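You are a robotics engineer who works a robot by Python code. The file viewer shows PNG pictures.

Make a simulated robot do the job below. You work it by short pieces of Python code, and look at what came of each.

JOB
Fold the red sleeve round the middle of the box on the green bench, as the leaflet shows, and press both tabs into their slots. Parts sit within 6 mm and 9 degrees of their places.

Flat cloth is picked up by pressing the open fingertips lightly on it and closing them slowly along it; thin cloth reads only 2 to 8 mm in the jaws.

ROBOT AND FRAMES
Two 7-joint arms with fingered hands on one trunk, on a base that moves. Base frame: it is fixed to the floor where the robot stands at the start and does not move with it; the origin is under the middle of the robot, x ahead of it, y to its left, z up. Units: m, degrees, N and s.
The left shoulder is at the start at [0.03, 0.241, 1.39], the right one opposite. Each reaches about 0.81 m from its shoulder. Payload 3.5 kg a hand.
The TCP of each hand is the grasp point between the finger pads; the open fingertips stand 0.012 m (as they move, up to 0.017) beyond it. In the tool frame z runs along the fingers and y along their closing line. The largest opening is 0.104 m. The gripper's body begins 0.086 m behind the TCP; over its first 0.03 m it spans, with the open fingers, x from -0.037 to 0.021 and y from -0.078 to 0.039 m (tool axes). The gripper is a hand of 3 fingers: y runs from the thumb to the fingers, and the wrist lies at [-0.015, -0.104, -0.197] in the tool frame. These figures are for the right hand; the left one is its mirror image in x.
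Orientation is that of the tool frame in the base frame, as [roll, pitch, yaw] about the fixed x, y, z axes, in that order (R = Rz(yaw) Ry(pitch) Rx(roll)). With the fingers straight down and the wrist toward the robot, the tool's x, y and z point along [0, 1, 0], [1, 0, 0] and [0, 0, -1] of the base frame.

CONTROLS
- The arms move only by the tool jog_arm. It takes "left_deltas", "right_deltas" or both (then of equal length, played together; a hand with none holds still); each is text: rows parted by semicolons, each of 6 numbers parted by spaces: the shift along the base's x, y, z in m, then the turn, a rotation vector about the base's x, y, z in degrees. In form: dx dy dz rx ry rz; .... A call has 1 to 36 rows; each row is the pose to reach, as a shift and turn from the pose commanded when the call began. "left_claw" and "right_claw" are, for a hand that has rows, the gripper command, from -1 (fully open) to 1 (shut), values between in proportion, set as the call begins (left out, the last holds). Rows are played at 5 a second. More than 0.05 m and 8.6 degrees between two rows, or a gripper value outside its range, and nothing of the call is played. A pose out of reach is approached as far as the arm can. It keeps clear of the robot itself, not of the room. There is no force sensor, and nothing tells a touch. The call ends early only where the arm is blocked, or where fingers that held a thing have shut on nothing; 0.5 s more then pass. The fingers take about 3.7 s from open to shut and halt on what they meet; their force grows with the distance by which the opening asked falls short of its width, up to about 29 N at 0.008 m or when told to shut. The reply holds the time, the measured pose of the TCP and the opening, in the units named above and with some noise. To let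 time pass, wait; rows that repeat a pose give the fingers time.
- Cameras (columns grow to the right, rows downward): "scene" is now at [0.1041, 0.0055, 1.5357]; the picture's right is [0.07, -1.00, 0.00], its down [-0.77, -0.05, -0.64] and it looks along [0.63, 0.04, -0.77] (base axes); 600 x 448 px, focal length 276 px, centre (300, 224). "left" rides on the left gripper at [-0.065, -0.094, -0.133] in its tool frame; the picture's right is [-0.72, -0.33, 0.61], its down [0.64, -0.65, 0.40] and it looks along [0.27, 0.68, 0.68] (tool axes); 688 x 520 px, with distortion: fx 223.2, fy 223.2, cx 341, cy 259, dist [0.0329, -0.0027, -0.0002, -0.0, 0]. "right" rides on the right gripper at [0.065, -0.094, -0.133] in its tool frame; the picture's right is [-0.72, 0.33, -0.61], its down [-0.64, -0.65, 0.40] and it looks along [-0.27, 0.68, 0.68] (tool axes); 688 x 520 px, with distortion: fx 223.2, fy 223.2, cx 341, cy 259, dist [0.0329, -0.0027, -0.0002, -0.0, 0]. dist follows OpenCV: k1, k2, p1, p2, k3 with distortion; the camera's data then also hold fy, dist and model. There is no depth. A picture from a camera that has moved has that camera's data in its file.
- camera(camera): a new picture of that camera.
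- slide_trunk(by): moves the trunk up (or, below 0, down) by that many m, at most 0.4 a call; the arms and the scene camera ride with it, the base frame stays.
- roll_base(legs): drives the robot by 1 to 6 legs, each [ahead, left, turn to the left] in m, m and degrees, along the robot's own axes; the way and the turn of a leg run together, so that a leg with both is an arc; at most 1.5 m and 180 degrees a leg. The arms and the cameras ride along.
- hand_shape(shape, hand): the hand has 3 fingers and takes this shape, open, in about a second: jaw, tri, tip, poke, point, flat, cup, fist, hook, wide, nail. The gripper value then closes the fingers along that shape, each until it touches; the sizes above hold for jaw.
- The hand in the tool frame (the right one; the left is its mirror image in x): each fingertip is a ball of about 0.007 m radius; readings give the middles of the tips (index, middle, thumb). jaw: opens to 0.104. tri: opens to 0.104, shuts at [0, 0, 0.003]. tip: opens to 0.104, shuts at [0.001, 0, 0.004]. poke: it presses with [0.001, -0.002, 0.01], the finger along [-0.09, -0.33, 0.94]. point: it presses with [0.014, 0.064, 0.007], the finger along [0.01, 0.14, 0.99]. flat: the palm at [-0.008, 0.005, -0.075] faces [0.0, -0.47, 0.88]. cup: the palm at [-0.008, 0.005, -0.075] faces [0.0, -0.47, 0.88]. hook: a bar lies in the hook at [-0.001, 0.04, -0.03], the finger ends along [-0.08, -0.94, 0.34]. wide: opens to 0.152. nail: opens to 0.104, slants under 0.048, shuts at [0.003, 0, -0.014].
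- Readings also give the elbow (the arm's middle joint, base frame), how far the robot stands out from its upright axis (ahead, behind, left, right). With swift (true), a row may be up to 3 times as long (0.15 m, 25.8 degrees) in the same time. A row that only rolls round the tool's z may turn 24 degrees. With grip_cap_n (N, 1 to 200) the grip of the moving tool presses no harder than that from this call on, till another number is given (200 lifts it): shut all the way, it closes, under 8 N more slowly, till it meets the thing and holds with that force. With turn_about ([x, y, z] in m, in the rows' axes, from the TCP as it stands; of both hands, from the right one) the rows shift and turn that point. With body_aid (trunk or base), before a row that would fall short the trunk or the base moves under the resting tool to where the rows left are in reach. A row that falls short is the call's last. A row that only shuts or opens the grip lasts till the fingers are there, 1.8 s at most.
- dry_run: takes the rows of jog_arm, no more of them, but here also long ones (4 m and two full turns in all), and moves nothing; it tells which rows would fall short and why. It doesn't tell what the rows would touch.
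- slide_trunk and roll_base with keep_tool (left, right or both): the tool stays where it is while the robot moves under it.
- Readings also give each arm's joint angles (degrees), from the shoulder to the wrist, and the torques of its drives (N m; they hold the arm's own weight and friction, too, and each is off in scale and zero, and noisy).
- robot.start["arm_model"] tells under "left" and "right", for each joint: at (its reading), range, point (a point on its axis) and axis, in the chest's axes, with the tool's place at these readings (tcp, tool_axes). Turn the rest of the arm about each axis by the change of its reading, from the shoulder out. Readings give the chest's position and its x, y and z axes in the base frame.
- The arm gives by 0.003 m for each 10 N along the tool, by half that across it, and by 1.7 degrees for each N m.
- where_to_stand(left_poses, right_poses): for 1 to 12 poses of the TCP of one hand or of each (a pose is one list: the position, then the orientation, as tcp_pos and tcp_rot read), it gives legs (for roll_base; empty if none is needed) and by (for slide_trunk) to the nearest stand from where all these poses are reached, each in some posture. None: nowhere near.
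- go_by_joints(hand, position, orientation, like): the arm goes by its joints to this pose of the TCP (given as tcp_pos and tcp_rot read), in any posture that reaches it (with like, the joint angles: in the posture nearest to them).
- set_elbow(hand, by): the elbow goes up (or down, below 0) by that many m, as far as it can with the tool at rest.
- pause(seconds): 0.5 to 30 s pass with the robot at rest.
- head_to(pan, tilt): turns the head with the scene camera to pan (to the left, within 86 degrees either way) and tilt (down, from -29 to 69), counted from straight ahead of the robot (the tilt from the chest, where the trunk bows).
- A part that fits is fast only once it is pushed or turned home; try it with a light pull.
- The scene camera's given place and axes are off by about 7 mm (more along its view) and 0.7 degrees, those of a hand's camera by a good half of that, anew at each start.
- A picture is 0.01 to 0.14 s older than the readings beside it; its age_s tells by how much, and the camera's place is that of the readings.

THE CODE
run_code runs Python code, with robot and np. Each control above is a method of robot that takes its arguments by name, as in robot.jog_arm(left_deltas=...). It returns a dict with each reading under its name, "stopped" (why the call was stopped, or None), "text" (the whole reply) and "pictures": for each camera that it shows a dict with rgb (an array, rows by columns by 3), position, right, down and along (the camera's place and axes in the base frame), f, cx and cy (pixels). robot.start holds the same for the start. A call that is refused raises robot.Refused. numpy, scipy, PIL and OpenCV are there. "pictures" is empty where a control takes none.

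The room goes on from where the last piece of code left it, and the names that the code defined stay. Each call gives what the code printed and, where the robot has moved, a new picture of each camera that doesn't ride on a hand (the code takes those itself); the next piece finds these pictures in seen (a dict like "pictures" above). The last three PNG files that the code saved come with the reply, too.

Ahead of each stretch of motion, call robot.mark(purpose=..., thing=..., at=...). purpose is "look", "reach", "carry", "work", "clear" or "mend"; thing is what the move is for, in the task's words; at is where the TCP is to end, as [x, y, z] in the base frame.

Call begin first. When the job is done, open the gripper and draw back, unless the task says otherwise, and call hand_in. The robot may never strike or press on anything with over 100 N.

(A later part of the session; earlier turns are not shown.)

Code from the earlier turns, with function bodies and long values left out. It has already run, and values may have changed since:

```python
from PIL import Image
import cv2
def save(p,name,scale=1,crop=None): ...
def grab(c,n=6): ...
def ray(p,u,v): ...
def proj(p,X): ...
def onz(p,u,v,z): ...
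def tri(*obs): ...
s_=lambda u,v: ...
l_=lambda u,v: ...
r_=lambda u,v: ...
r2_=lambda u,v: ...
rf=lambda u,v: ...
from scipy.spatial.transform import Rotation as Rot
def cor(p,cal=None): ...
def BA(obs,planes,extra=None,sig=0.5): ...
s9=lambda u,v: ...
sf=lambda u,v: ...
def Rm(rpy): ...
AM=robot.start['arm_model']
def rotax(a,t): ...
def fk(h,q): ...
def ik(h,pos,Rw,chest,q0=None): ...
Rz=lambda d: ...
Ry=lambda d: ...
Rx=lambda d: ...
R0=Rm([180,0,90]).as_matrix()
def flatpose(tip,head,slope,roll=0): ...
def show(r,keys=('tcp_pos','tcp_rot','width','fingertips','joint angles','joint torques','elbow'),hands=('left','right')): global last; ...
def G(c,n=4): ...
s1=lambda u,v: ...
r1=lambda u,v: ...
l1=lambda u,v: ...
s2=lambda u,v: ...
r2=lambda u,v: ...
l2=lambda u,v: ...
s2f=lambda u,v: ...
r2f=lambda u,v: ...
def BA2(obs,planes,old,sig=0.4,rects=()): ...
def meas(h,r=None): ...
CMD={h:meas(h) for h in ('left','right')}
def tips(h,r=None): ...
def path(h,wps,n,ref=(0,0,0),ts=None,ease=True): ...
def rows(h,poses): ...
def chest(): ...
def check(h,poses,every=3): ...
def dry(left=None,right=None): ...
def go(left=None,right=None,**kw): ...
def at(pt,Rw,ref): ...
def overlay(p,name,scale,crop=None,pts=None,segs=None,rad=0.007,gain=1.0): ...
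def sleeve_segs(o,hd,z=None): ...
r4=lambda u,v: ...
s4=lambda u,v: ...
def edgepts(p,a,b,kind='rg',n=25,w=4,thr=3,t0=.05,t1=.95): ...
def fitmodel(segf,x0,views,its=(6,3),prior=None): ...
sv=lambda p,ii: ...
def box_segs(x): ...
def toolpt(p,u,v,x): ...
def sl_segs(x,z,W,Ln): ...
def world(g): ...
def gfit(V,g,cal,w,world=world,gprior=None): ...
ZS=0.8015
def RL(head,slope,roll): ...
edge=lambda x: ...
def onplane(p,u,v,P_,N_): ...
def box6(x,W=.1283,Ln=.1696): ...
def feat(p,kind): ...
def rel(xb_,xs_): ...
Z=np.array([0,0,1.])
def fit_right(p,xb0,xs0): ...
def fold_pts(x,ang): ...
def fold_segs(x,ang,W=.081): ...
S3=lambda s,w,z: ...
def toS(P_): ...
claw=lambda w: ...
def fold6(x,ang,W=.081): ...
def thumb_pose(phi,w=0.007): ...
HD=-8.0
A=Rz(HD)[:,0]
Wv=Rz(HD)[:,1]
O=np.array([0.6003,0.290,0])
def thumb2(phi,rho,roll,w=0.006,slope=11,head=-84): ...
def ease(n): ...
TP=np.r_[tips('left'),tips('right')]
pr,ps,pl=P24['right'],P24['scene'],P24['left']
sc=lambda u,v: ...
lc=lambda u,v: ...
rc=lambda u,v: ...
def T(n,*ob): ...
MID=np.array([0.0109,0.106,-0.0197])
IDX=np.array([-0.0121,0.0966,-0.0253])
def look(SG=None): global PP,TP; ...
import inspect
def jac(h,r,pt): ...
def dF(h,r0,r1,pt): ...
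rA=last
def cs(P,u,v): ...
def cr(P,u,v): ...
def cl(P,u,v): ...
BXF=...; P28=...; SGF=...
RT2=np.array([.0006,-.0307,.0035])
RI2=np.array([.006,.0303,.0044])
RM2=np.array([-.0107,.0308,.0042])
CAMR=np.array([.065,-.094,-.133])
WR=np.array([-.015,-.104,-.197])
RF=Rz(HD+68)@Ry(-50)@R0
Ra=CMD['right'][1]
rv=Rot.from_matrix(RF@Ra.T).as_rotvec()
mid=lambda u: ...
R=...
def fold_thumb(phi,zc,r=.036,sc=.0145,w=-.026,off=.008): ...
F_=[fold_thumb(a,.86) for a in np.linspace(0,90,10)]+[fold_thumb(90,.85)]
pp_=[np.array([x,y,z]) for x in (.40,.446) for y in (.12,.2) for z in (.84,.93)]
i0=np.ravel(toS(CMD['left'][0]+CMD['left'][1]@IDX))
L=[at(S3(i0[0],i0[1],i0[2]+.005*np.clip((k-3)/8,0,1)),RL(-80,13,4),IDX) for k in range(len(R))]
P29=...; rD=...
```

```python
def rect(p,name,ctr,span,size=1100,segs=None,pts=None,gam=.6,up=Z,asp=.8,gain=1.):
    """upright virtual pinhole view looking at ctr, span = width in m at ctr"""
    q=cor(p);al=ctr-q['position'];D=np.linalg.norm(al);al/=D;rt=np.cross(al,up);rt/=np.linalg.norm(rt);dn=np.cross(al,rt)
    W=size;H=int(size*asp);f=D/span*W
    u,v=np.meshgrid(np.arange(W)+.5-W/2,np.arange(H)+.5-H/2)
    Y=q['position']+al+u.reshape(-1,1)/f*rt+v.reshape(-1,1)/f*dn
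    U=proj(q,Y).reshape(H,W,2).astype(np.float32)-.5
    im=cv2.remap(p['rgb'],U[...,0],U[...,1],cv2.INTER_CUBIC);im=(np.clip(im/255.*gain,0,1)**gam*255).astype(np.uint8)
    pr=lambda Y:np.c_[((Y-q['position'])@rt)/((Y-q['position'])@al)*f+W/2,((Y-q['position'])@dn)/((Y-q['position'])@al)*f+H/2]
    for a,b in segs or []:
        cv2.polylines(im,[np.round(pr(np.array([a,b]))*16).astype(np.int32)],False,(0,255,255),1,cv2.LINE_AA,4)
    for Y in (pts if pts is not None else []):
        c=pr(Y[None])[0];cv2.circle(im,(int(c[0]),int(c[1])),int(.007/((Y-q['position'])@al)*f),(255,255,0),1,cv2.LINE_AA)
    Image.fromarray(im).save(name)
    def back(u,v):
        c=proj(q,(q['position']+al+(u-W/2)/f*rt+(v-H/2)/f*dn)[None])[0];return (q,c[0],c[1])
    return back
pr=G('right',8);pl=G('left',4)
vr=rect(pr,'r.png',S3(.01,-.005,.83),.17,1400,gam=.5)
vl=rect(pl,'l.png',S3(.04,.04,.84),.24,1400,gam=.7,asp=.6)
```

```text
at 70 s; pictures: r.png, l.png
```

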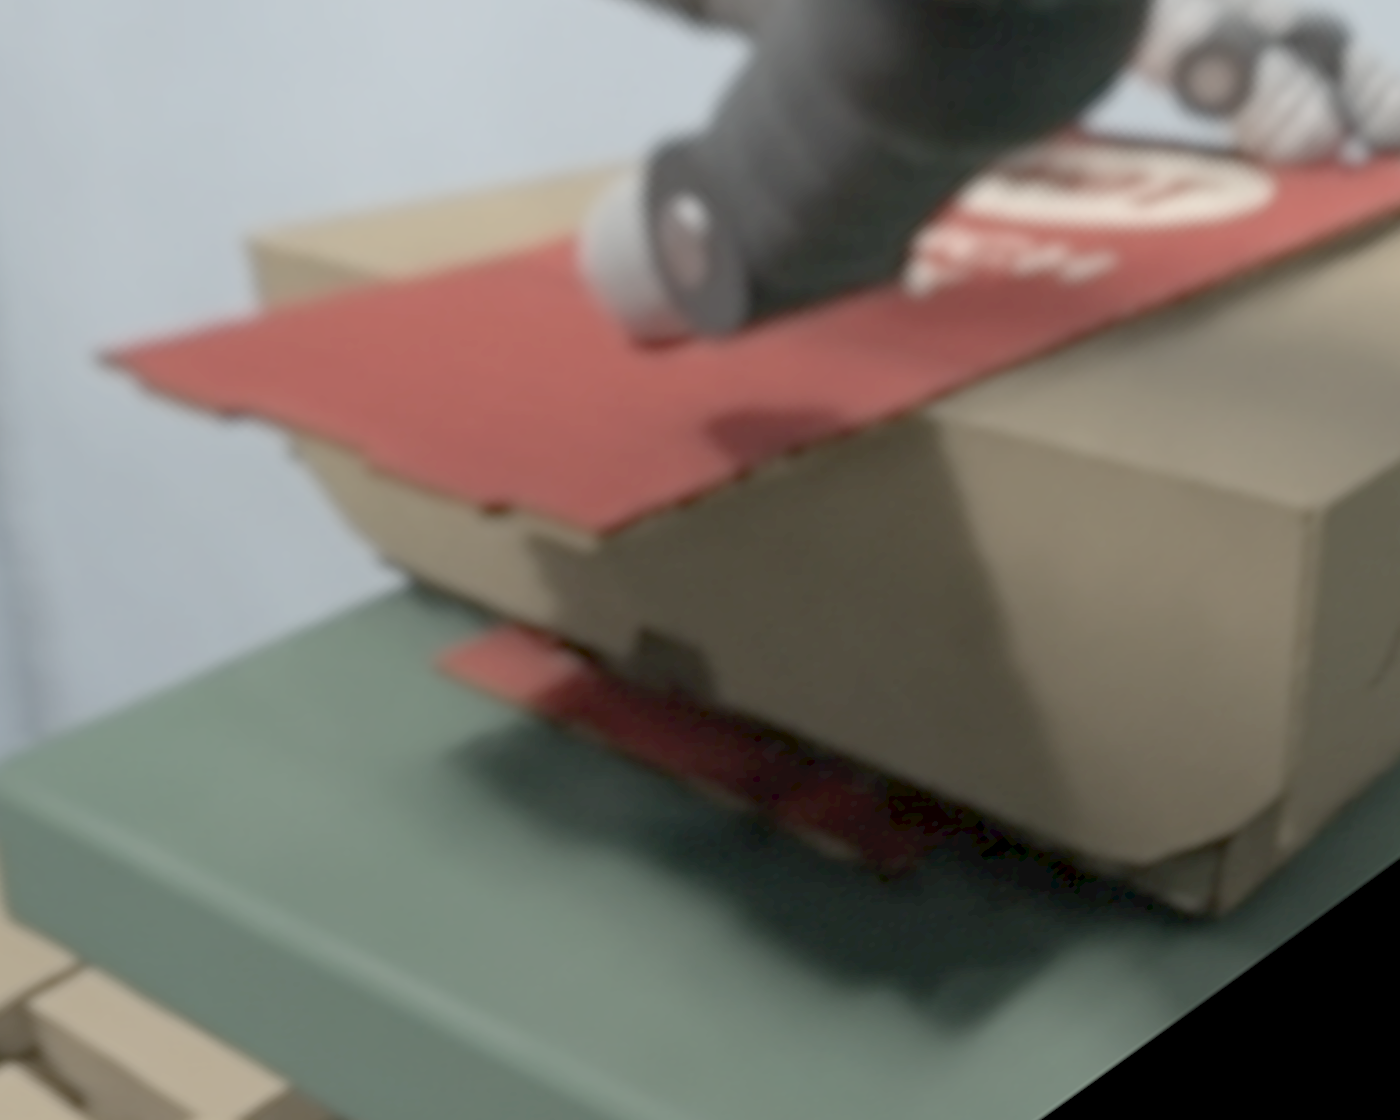

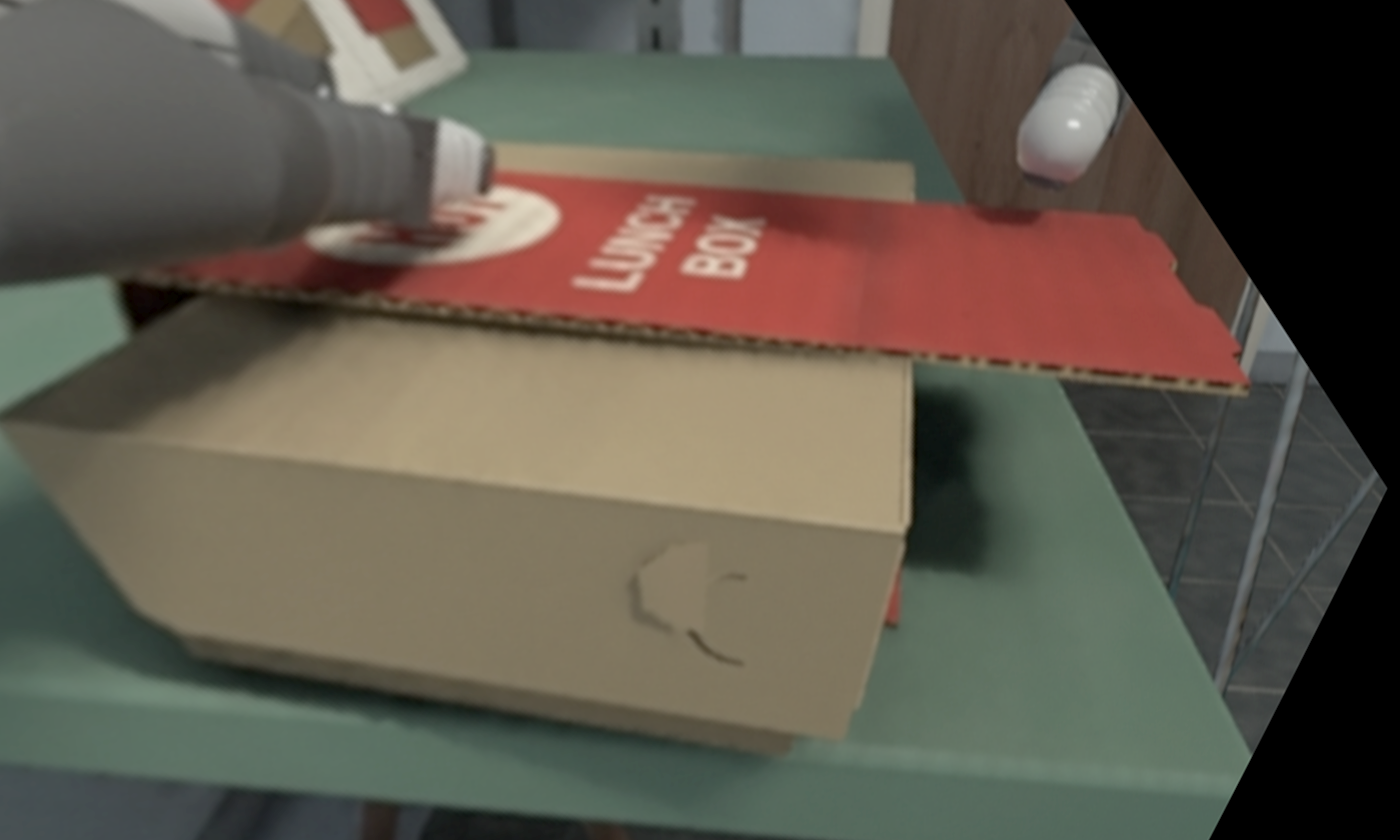

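```python
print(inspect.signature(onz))
T('lipL',vr(431,662),vl(898,622))
T('endL',vr(95,356),vl(1249,386));T('endR',vr(601,531),vl(1133,215))
T('boxFL',vr(243,239),vl(909,529));T('boxFR',vr(1318,512),vl(913,164))
T('tabL outer',vr(142,383),vl(1242,349));T('tabR inner',vr(364,461),vl(1175,263))
for n,o in [('lipL r',vr(431,662)),('lipR r',vr(893,877)),('lipL l',vl(898,622))]:print(n,toS(onz(*o,ZS)))
T('c2 R',cs(P29,852,262),cr(P29,1040,845))
print(toS(onz(*vl(108,280),.8595)))
print(toS(cor(pr)['position']),toS(cor(pl)['position']))
```

```text
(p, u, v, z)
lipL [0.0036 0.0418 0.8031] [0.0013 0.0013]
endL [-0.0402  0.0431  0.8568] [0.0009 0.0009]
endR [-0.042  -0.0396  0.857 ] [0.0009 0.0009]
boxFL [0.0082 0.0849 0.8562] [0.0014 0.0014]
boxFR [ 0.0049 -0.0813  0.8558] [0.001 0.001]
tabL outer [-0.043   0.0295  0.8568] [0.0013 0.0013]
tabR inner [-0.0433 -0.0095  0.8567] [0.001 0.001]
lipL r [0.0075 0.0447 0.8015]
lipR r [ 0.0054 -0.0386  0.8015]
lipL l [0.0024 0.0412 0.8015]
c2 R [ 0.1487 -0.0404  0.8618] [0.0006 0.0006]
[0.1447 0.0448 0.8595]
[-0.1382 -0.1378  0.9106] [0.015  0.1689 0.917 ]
at 70 s; pictures: none, as the robot has not moved
```

```python
iL=CMD['left']
O=O+.0025*A+.0017*Wv;HD=-8.8;A=Rz(HD)[:,0];Wv=Rz(HD)[:,1];print(S3(0,0,0),toS(O+A))
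SGF=fold_segs([O[0],O[1],HD,ZS],[90,90,90]);c_=S3(.083,0,0);BXF=box6([c_[0],c_[1],HD,.855,0,0])
def ft(phi):return fold_thumb(phi,.8565+.010*np.sin(np.radians(phi)),r=.040-.011*phi/90,w=-.026)
R=[at(S3(-.025,-.027,.8695),RF,RT2)]+[ft(a) for a in [0,7,15,23,31,39,47,54,61,67,71,74]]
print(np.round([np.ravel(toS(p+Rw@RT2)) for p,Rw in R],4))
if dry(None,R).startswith('every'):
    robot.mark(purpose='work',thing='red sleeve',at=R[-1][0].tolist())
    rE=go(right=R);dF('left',rA,rE,IDX)
def look2(SG=None):
    global pr,pl,ps,vr,vl,vs,TP
    pr=G('right',8);pl=G('left',4);ps=G('scene',3);TP=np.r_[tips('left'),tips('right')];print(toS(TP))
    vr=rect(pr,'r.png',S3(.01,-.01,.835),.19,1400,gam=.5,segs=SG,asp=.7)
    vl=rect(pl,'l.png',S3(.06,.04,.84),.25,1400,gam=.7,asp=.6,segs=SG)
    vs=rect(ps,'s.png',S3(.06,0,.85),.30,1100,gam=.8,up=A,segs=SG,pts=TP)
look2()
```

```text
[0.603  0.2913 0.    ] [ 1. -0.  0.]
[[-0.025  -0.027   0.8695]
 [-0.0255 -0.026   0.8645]
 [-0.0253 -0.026   0.8609]
 [-0.0244 -0.026   0.8569]
 [-0.0229 -0.026   0.8532]
 [-0.0207 -0.026   0.8499]
 [-0.0179 -0.026   0.8468]
 [-0.0147 -0.026   0.8442]
 [-0.0116 -0.026   0.8423]
 [-0.0083 -0.026   0.8407]
 [-0.0053 -0.026   0.8395]
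 [-0.0033 -0.026   0.8389]
 [-0.0017 -0.026   0.8386]]
every row is in reach
right fingertips at the last pose, as now bent (base frame): [[0.613, 0.304, 0.885], [0.628, 0.296, 0.886], [0.598, 0.266, 0.838]]
t 73.2 stopped None
  right tcp_pos [0.605, 0.2805, 0.8656]
  right tcp_rot [130.0, 0.0, 150.1]
  right width 0.0485
  right fingertips [[0.005, 0.03, 0.0033], [-0.0115, 0.0308, 0.0034], [0.0003, -0.0329, 0.0029]]
  right joint angles [28.2, 27.1, -79.3, 110.6, -60.9, -18.0, 87.3]
  right joint torques [4.61, -1.18, 3.91, 4.01, -0.31, -0.29, -0.22]
  right elbow [0.4422, -0.1843, 0.9477]
 base [0.2744, 0.1679, -0.3] chest [0.3169, 0.1689, 1.2112] [0.9923, -0.0068, -0.1235]
  right err mm [-1.4  0.1  1.3] deg [-0.  -0.   0.1] tips [[0.6115, 0.3019, 0.8865], [0.6261, 0.2942, 0.887], [0.5953, 0.2642, 0.8385]]
left dtau [-1.26  0.48 -1.15 -0.27 -0.17 -0.63 -0.16] force by hand (s,w,z) [-2.3  0.3 -1.2] fit [-1.21  0.33 -1.   -0.09 -0.2  -0.64 -0.16]
[[ 0.1343 -0.0172  0.8646]
 [ 0.1581 -0.0209  0.8647]
 [ 0.0928  0.015   0.8742]
 [ 0.0068  0.0117  0.8865]
 [ 0.0224  0.0064  0.887 ]
 [-0.0035 -0.028   0.8385]]
at 73 s; pictures: scene, r.png, l.png, s.png
```

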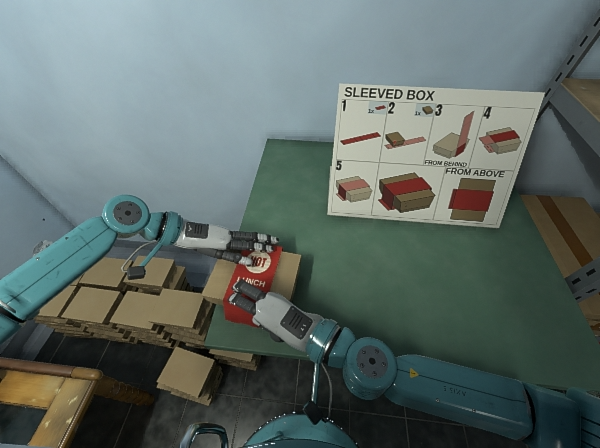

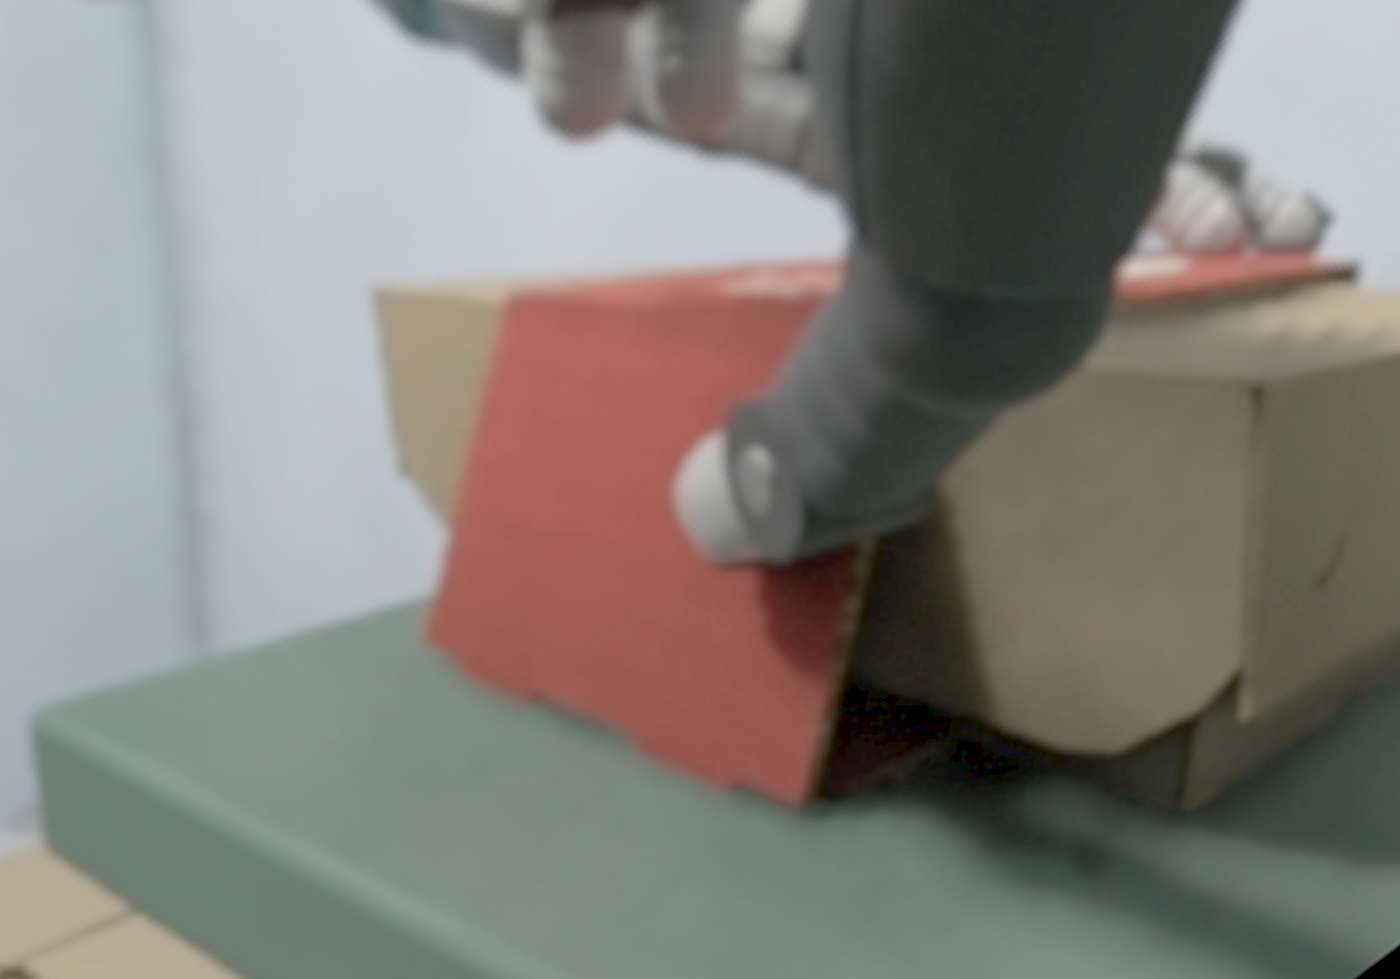

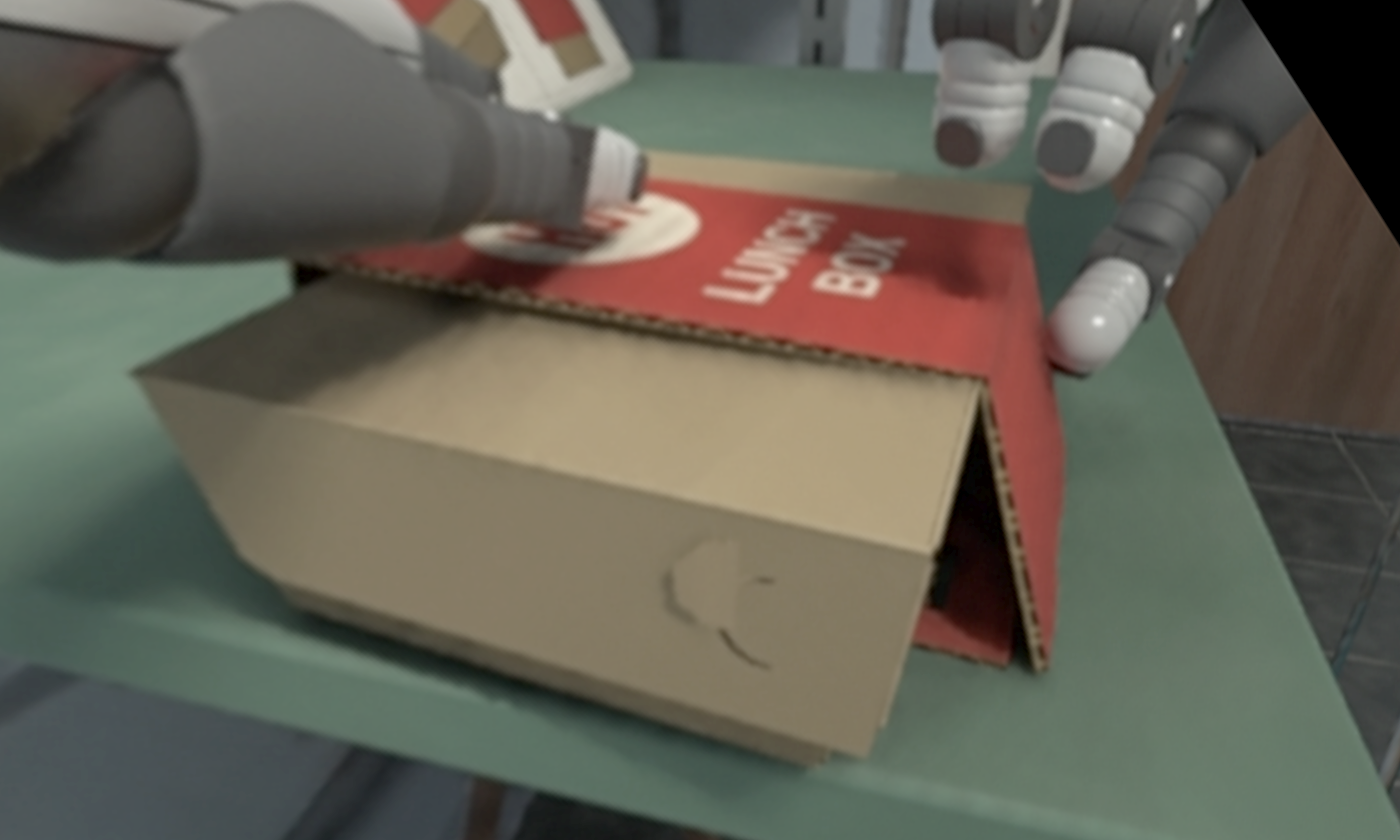

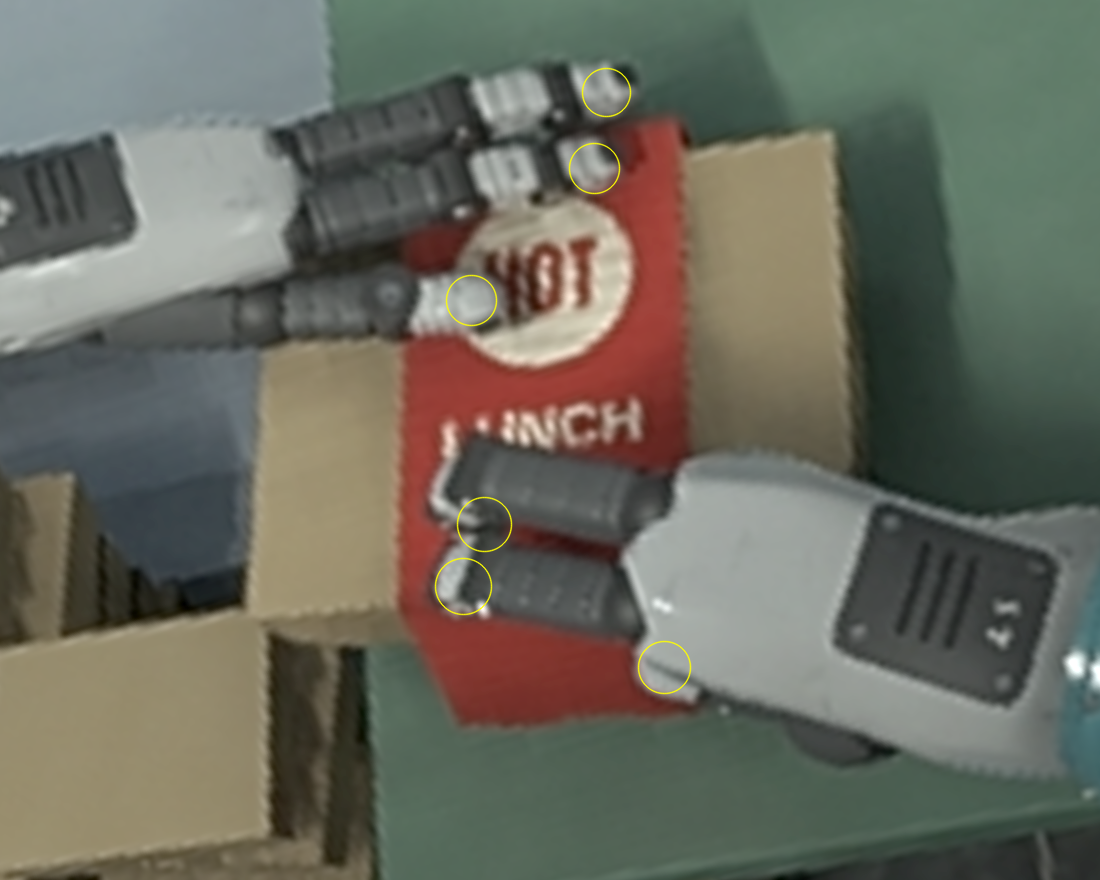

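```python
T('endL',vr(424,642),vl(1048,668),vs(459,727));T('c3L',vr(508,294),vl(988,377),vs(398,606))
T('boxFL',vr(372,290),vl(934,552),vs(243,620));T('boxFR',vr(1262,388),vl(1032,186))
T('c2R',vr(1358,262),vs(682,118))
print('lipL',toS(onz(*vl(1007,661),ZS)),'slot',toS(onz(*vl(948,605),ZS)),toS(onz(*vl(928,607),ZS)))
def onw(o,w):
    d=ray(*o);p=o[0]['position'];d=np.ravel(d[1] if isinstance(d,tuple) else d);t=(w-(p-O)@Wv)/(d@Wv);return toS(p+t*d)
for n,o,w in [('endL l',vl(1048,668),.04),('c3 l',vl(988,377),.04),('lip l',vl(1007,661),.04),('c2 l',vl(290,258),.04),('endR r',vr(805,807),-.04),('endL r',vr(424,642),.04),('tabR r',vr(725,793),-.029),('c3L r',vr(508,294),.04)]:print(n,onw(o,w))
v2=rect(pl,'l.png',S3(.005,.03,.815),.07,1100,gam=.5,asp=1)
v3=rect(pr,'r.png',S3(.005,-.035,.81),.08,1100,gam=.45,asp=.7)
```

```text
endL [-0.0047  0.04    0.8041] [0.0017 0.0009 0.0007]
c3L [0.0138 0.0393 0.8577] [0.0014 0.0011 0.0005]
boxFL [0.0153 0.0842 0.8561] [0.0022 0.0011 0.0013]
boxFR [ 0.0136 -0.0838  0.8561] [0.0003 0.0003]
c2R [ 0.1483 -0.0418  0.8612] [0. 0.]
lipL [0.0011 0.0386 0.8015] slot [0.0131 0.0272 0.8015] [0.0166 0.0292 0.8015]
endL l [-0.0056  0.04    0.8035]
c3 l [0.0129 0.04   0.8573]
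lip l [0.0012 0.04   0.8028]
c2 l [0.1478 0.04   0.859 ]
endR r [-0.0018 -0.04    0.8027]
endL r [-0.0027  0.04    0.804 ]
tabR r [-0.0042 -0.029   0.8016]
c3L r [0.0159 0.04   0.8581]
at 73 s; pictures: l.png, r.png
```

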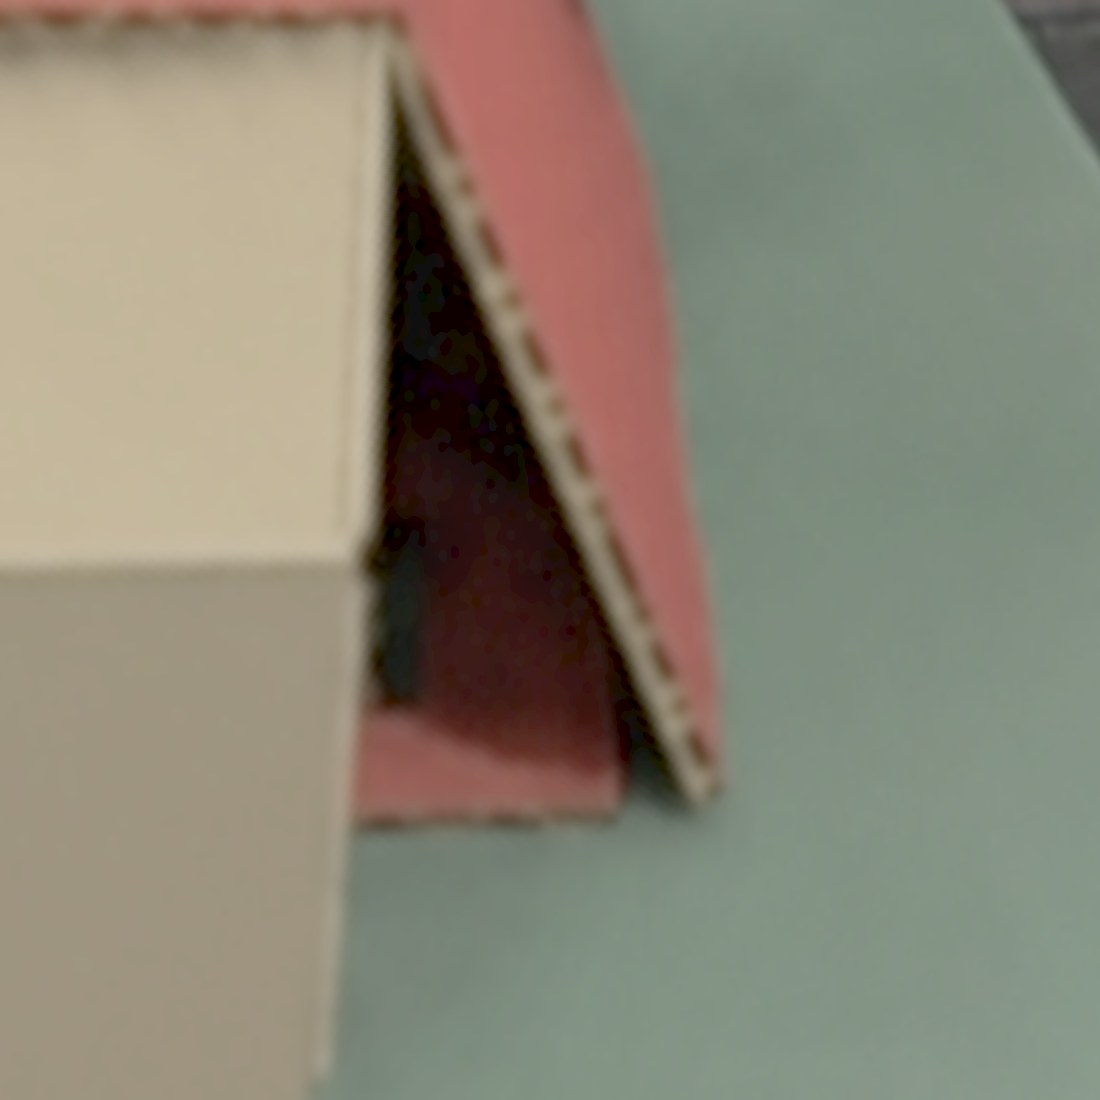

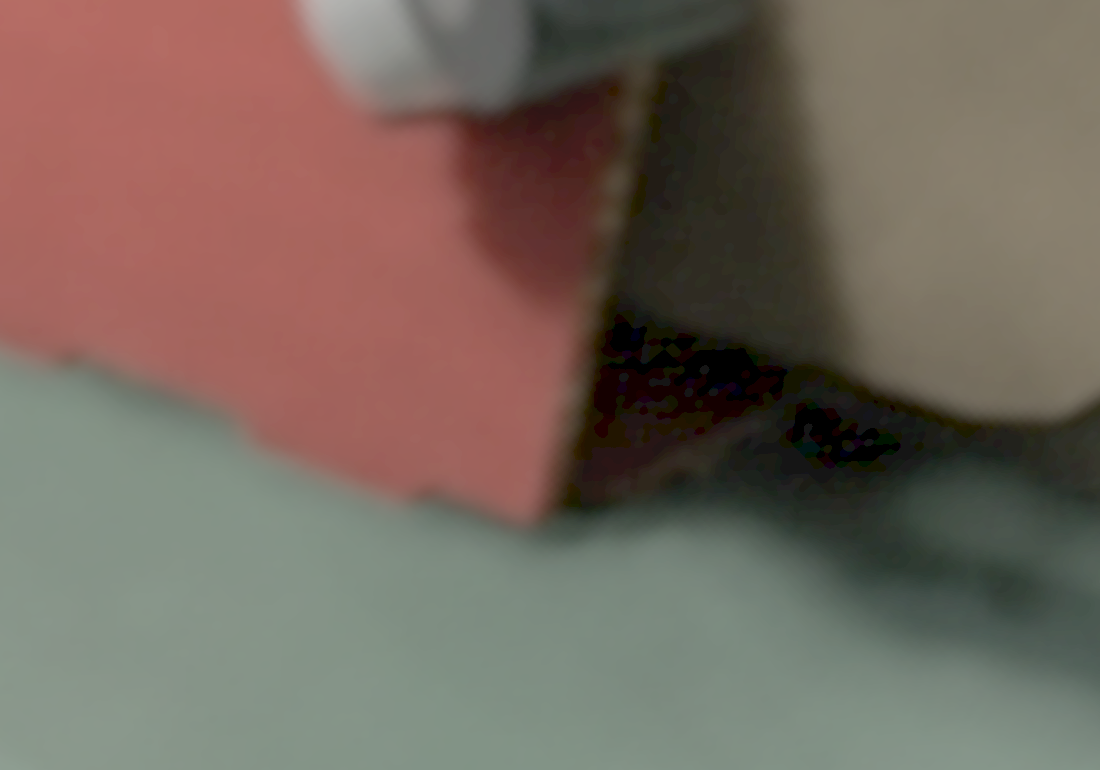

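```python
t0=np.ravel(toS(CMD['right'][0]+RF@RT2));pL,RL_=CMD['left']
R=[at(S3(t0[0]+.0018*u,t0[1],t0[2]+.009*u),RF,RT2) for u in ease(5)]
L=[(pL+Z*.0015*min(1,2*u),RL_) for u in ease(5)]
robot.mark(purpose='work',thing='red sleeve',at=R[-1][0].tolist())
rF=go(left=L,right=R);dF('left',rA,rF,IDX)
look2()
```

```text
t 74.7 stopped None
  left tcp_pos [0.732, 0.3435, 0.8169]
  left tcp_rot [164.7, -3.6, 9.4]
  left width 0.0
  left fingertips [[-0.0123, 0.0961, -0.0236], [0.0104, 0.106, -0.0199], [-0.0397, 0.0569, -0.0468]]
  left joint angles [31.3, 43.2, -36.8, 91.7, 93.7, -58.5, -68.9]
  left joint torques [7.45, 4.75, 3.51, 2.64, 0.4, -0.17, -0.06]
  left elbow [0.4556, 0.604, 1.0062]
  right tcp_pos [0.607, 0.2821, 0.8743]
  right tcp_rot [130.0, 0.0, 150.1]
  right width 0.0461
  right fingertips [[0.005, 0.03, 0.0033], [-0.0115, 0.0308, 0.0034], [0.0004, -0.0312, 0.0027]]
  right joint angles [30.9, 27.6, -81.6, 111.9, -58.7, -20.2, 87.1]
  right joint torques [5.38, -0.38, 3.75, 4.1, -0.2, -0.16, -0.2]
  right elbow [0.4523, -0.187, 0.9549]
 base [0.2744, 0.1679, -0.3] chest [0.3177, 0.1694, 1.2117] [0.9924, -0.0068, -0.1228]
  left err mm [ 1.8 -0.3  1. ] deg [-0.37  0.24  0.28] tips [[0.731, 0.2557, 0.8642], [0.7552, 0.249, 0.8646], [0.6961, 0.2944, 0.8744]]
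  right err mm [-1.2  2.   0.9] deg [-0.  -0.   0.1] tips [[0.6135, 0.3035, 0.8952], [0.6281, 0.2958, 0.8957], [0.5977, 0.2667, 0.8487]]
left dtau [-0.65  0.   -0.91  0.08  0.09 -0.62 -0.16] force by hand (s,w,z) [-2.5  0.  -0. ] fit [-0.87  0.04 -0.79  0.33  0.07 -0.62 -0.15]
[[ 0.132  -0.0156  0.8642]
 [ 0.1568 -0.0185  0.8646]
 [ 0.0915  0.0173  0.8744]
 [ 0.0085  0.0136  0.8952]
 [ 0.0241  0.0082  0.8957]
 [-0.0015 -0.0252  0.8487]]
at 75 s; pictures: scene, r.png, l.png, s.png
```

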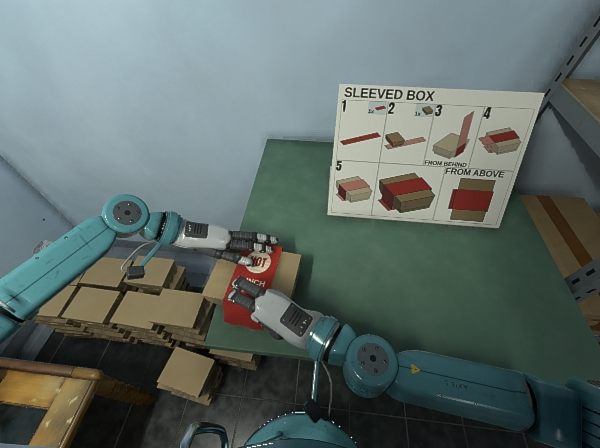

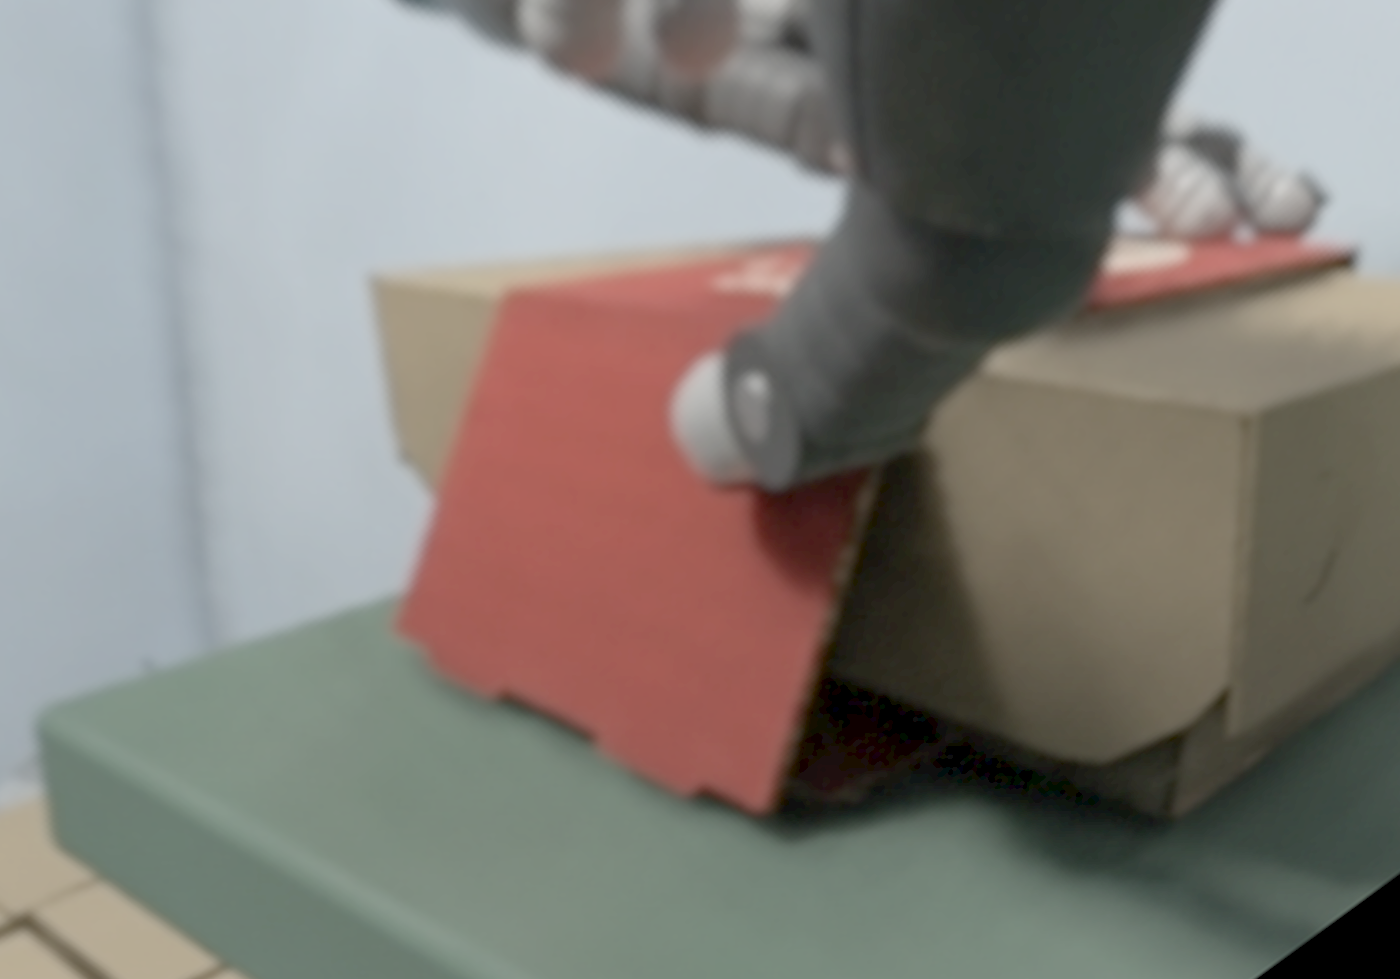

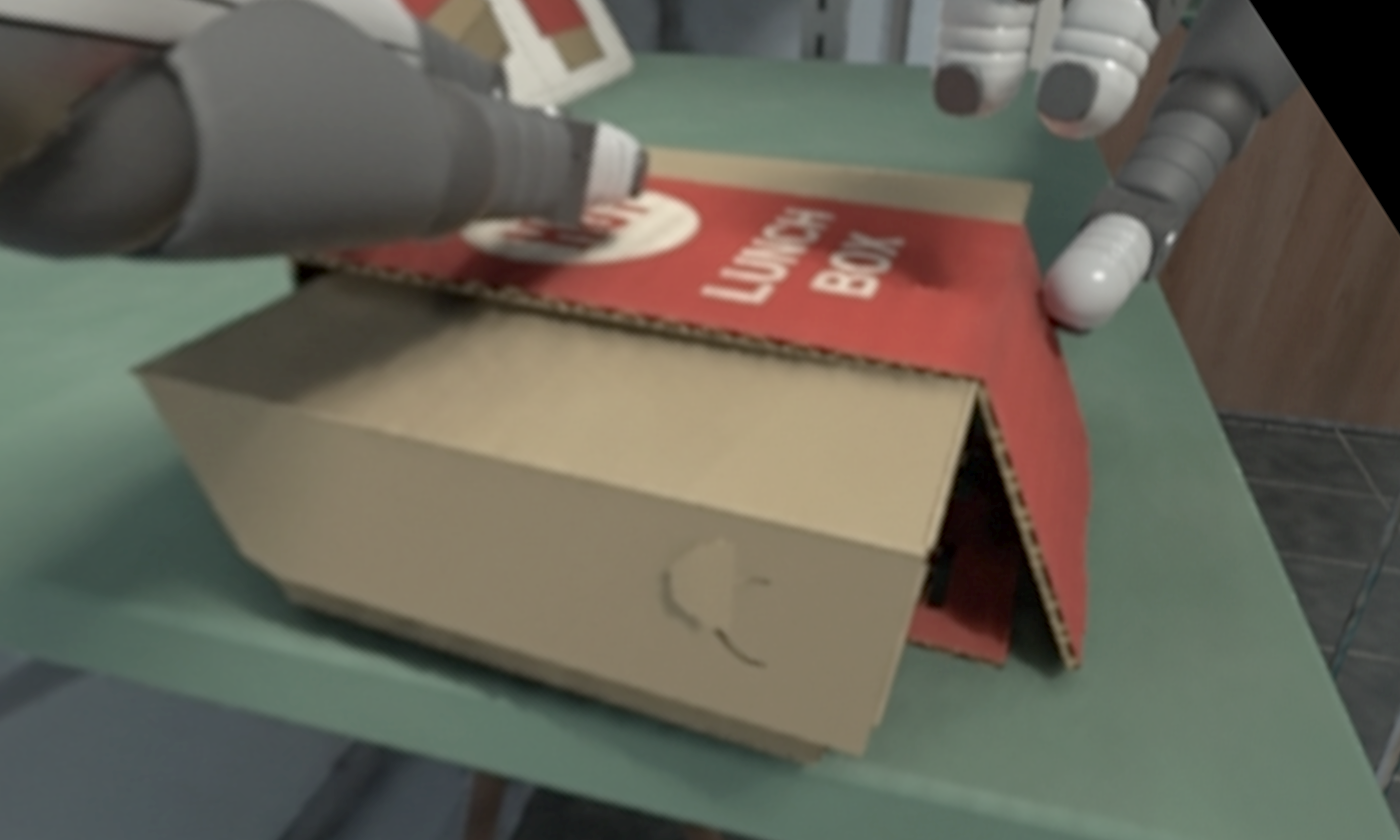

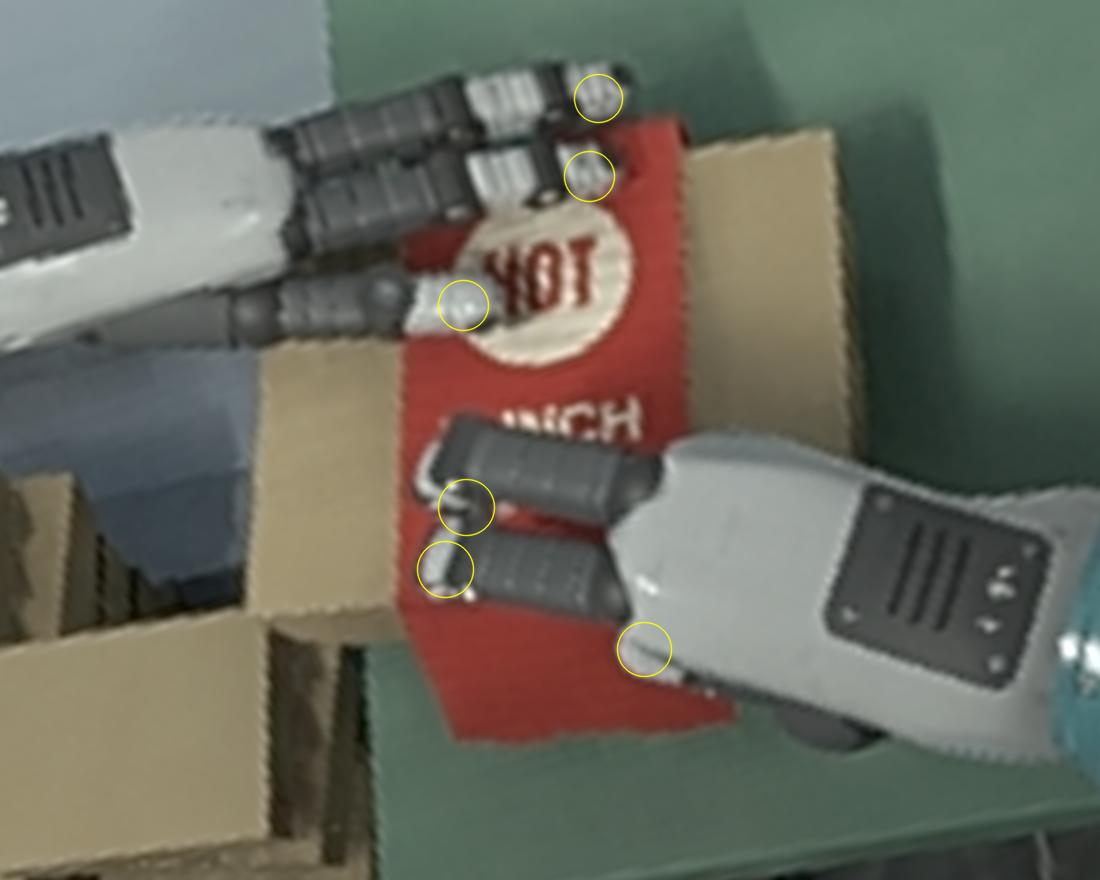

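```python
m0=np.ravel(toS(CMD['left'][0]+CMD['left'][1]@MID));t0=np.ravel(toS(CMD['right'][0]+RF@RT2));print(m0,t0)
m1=np.array([m0[0]-.001,m0[1],.8595]);t1=np.array([.0015,-.026,.8385])
L=[at(S3(*(m0+(m1-m0)*min(1,1.3*u))),RL(-80,13,4-16*u),MID) for u in ease(7)]
R=[at(S3(t0[0]+(t1[0]-t0[0])*u**3,t1[1],t0[2]+(t1[2]-t0[2])*u),RF,RT2) for u in ease(7)]
if dry(L,R).startswith('every'):
    robot.mark(purpose='work',thing='red sleeve',at=R[-1][0].tolist())
    rG=go(left=L,right=R);dF('left',rA,rG,MID);dF('right',rD,rG,RT2)
    look2()
```

```text
[ 0.1549 -0.0189  0.863 ] [ 0.0001 -0.026   0.8476]
every row is in reach
left fingertips at the last pose, as now bent (base frame): [[0.73, 0.253, 0.866], [0.754, 0.248, 0.86], [0.696, 0.29, 0.884]]
right fingertips at the last pose, as now bent (base frame): [[0.616, 0.303, 0.885], [0.631, 0.295, 0.886], [0.601, 0.266, 0.839]]
t 76.7 stopped None
  left tcp_pos [0.7124, 0.3385, 0.8174]
  left tcp_rot [165.3, 12.0, 13.0]
  left width 0.0
  left fingertips [[-0.0123, 0.0961, -0.0236], [0.0124, 0.1069, -0.0197], [-0.0397, 0.0569, -0.0468]]
  left joint angles [33.9, 41.7, -38.1, 86.8, 98.1, -65.4, -58.5]
  left joint torques [9.24, 3.83, 3.76, 3.14, 0.82, -0.15, -0.01]
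  left elbow [0.4659, 0.5947, 1.0098]
  right tcp_pos [0.608, 0.2803, 0.8644]
  right tcp_rot [130.0, 0.0, 150.1]
  right width 0.0476
  right fingertips [[0.005, 0.03, 0.0033], [-0.0115, 0.0308, 0.0034], [0.0013, -0.0325, 0.0035]]
  right joint angles [28.9, 27.0, -79.7, 110.0, -61.8, -18.0, 88.9]
  right joint torques [4.44, -0.59, 3.71, 3.3, -0.19, -0.36, -0.25]
  right elbow [0.4447, -0.1845, 0.9515]
 base [0.2744, 0.1679, -0.3] chest [0.3177, 0.1693, 1.2117] [0.9924, -0.0068, -0.1228]
  left err mm [ 1.2 -1.3  0.7] deg [-0.05  0.31  0.26] tips [[0.7298, 0.2533, 0.8661], [0.7557, 0.2475, 0.86], [0.6964, 0.2905, 0.8841]]
  right err mm [-1.6  0.4  0.1] deg [-0.  -0.   0.1] tips [[0.6145, 0.3017, 0.8853], [0.6291, 0.294, 0.8858], [0.5978, 0.2652, 0.8373]]
left dtau [ 1.14 -0.92 -0.66  0.58  0.51 -0.6  -0.11] force by hand (s,w,z) [-2.6 -0.7  1.7] fit [-0.19 -0.6  -0.37  1.03  0.5  -0.54 -0.18]
right dtau [ 0.    0.15  0.24 -0.44 -0.01 -0.54 -0.12] force by hand (s,w,z) [ 2.   0.1 -1. ] fit [ 0.48  0.64  0.68 -0.8  -0.08 -0.39 -0.13]
[[ 0.1311 -0.0182  0.8661]
 [ 0.1576 -0.02    0.86  ]
 [ 0.0924  0.0135  0.8841]
 [ 0.0098  0.012   0.8853]
 [ 0.0254  0.0066  0.8858]
 [-0.0012 -0.0267  0.8373]]
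at 77 s; pictures: scene, r.png, l.png, s.png
```

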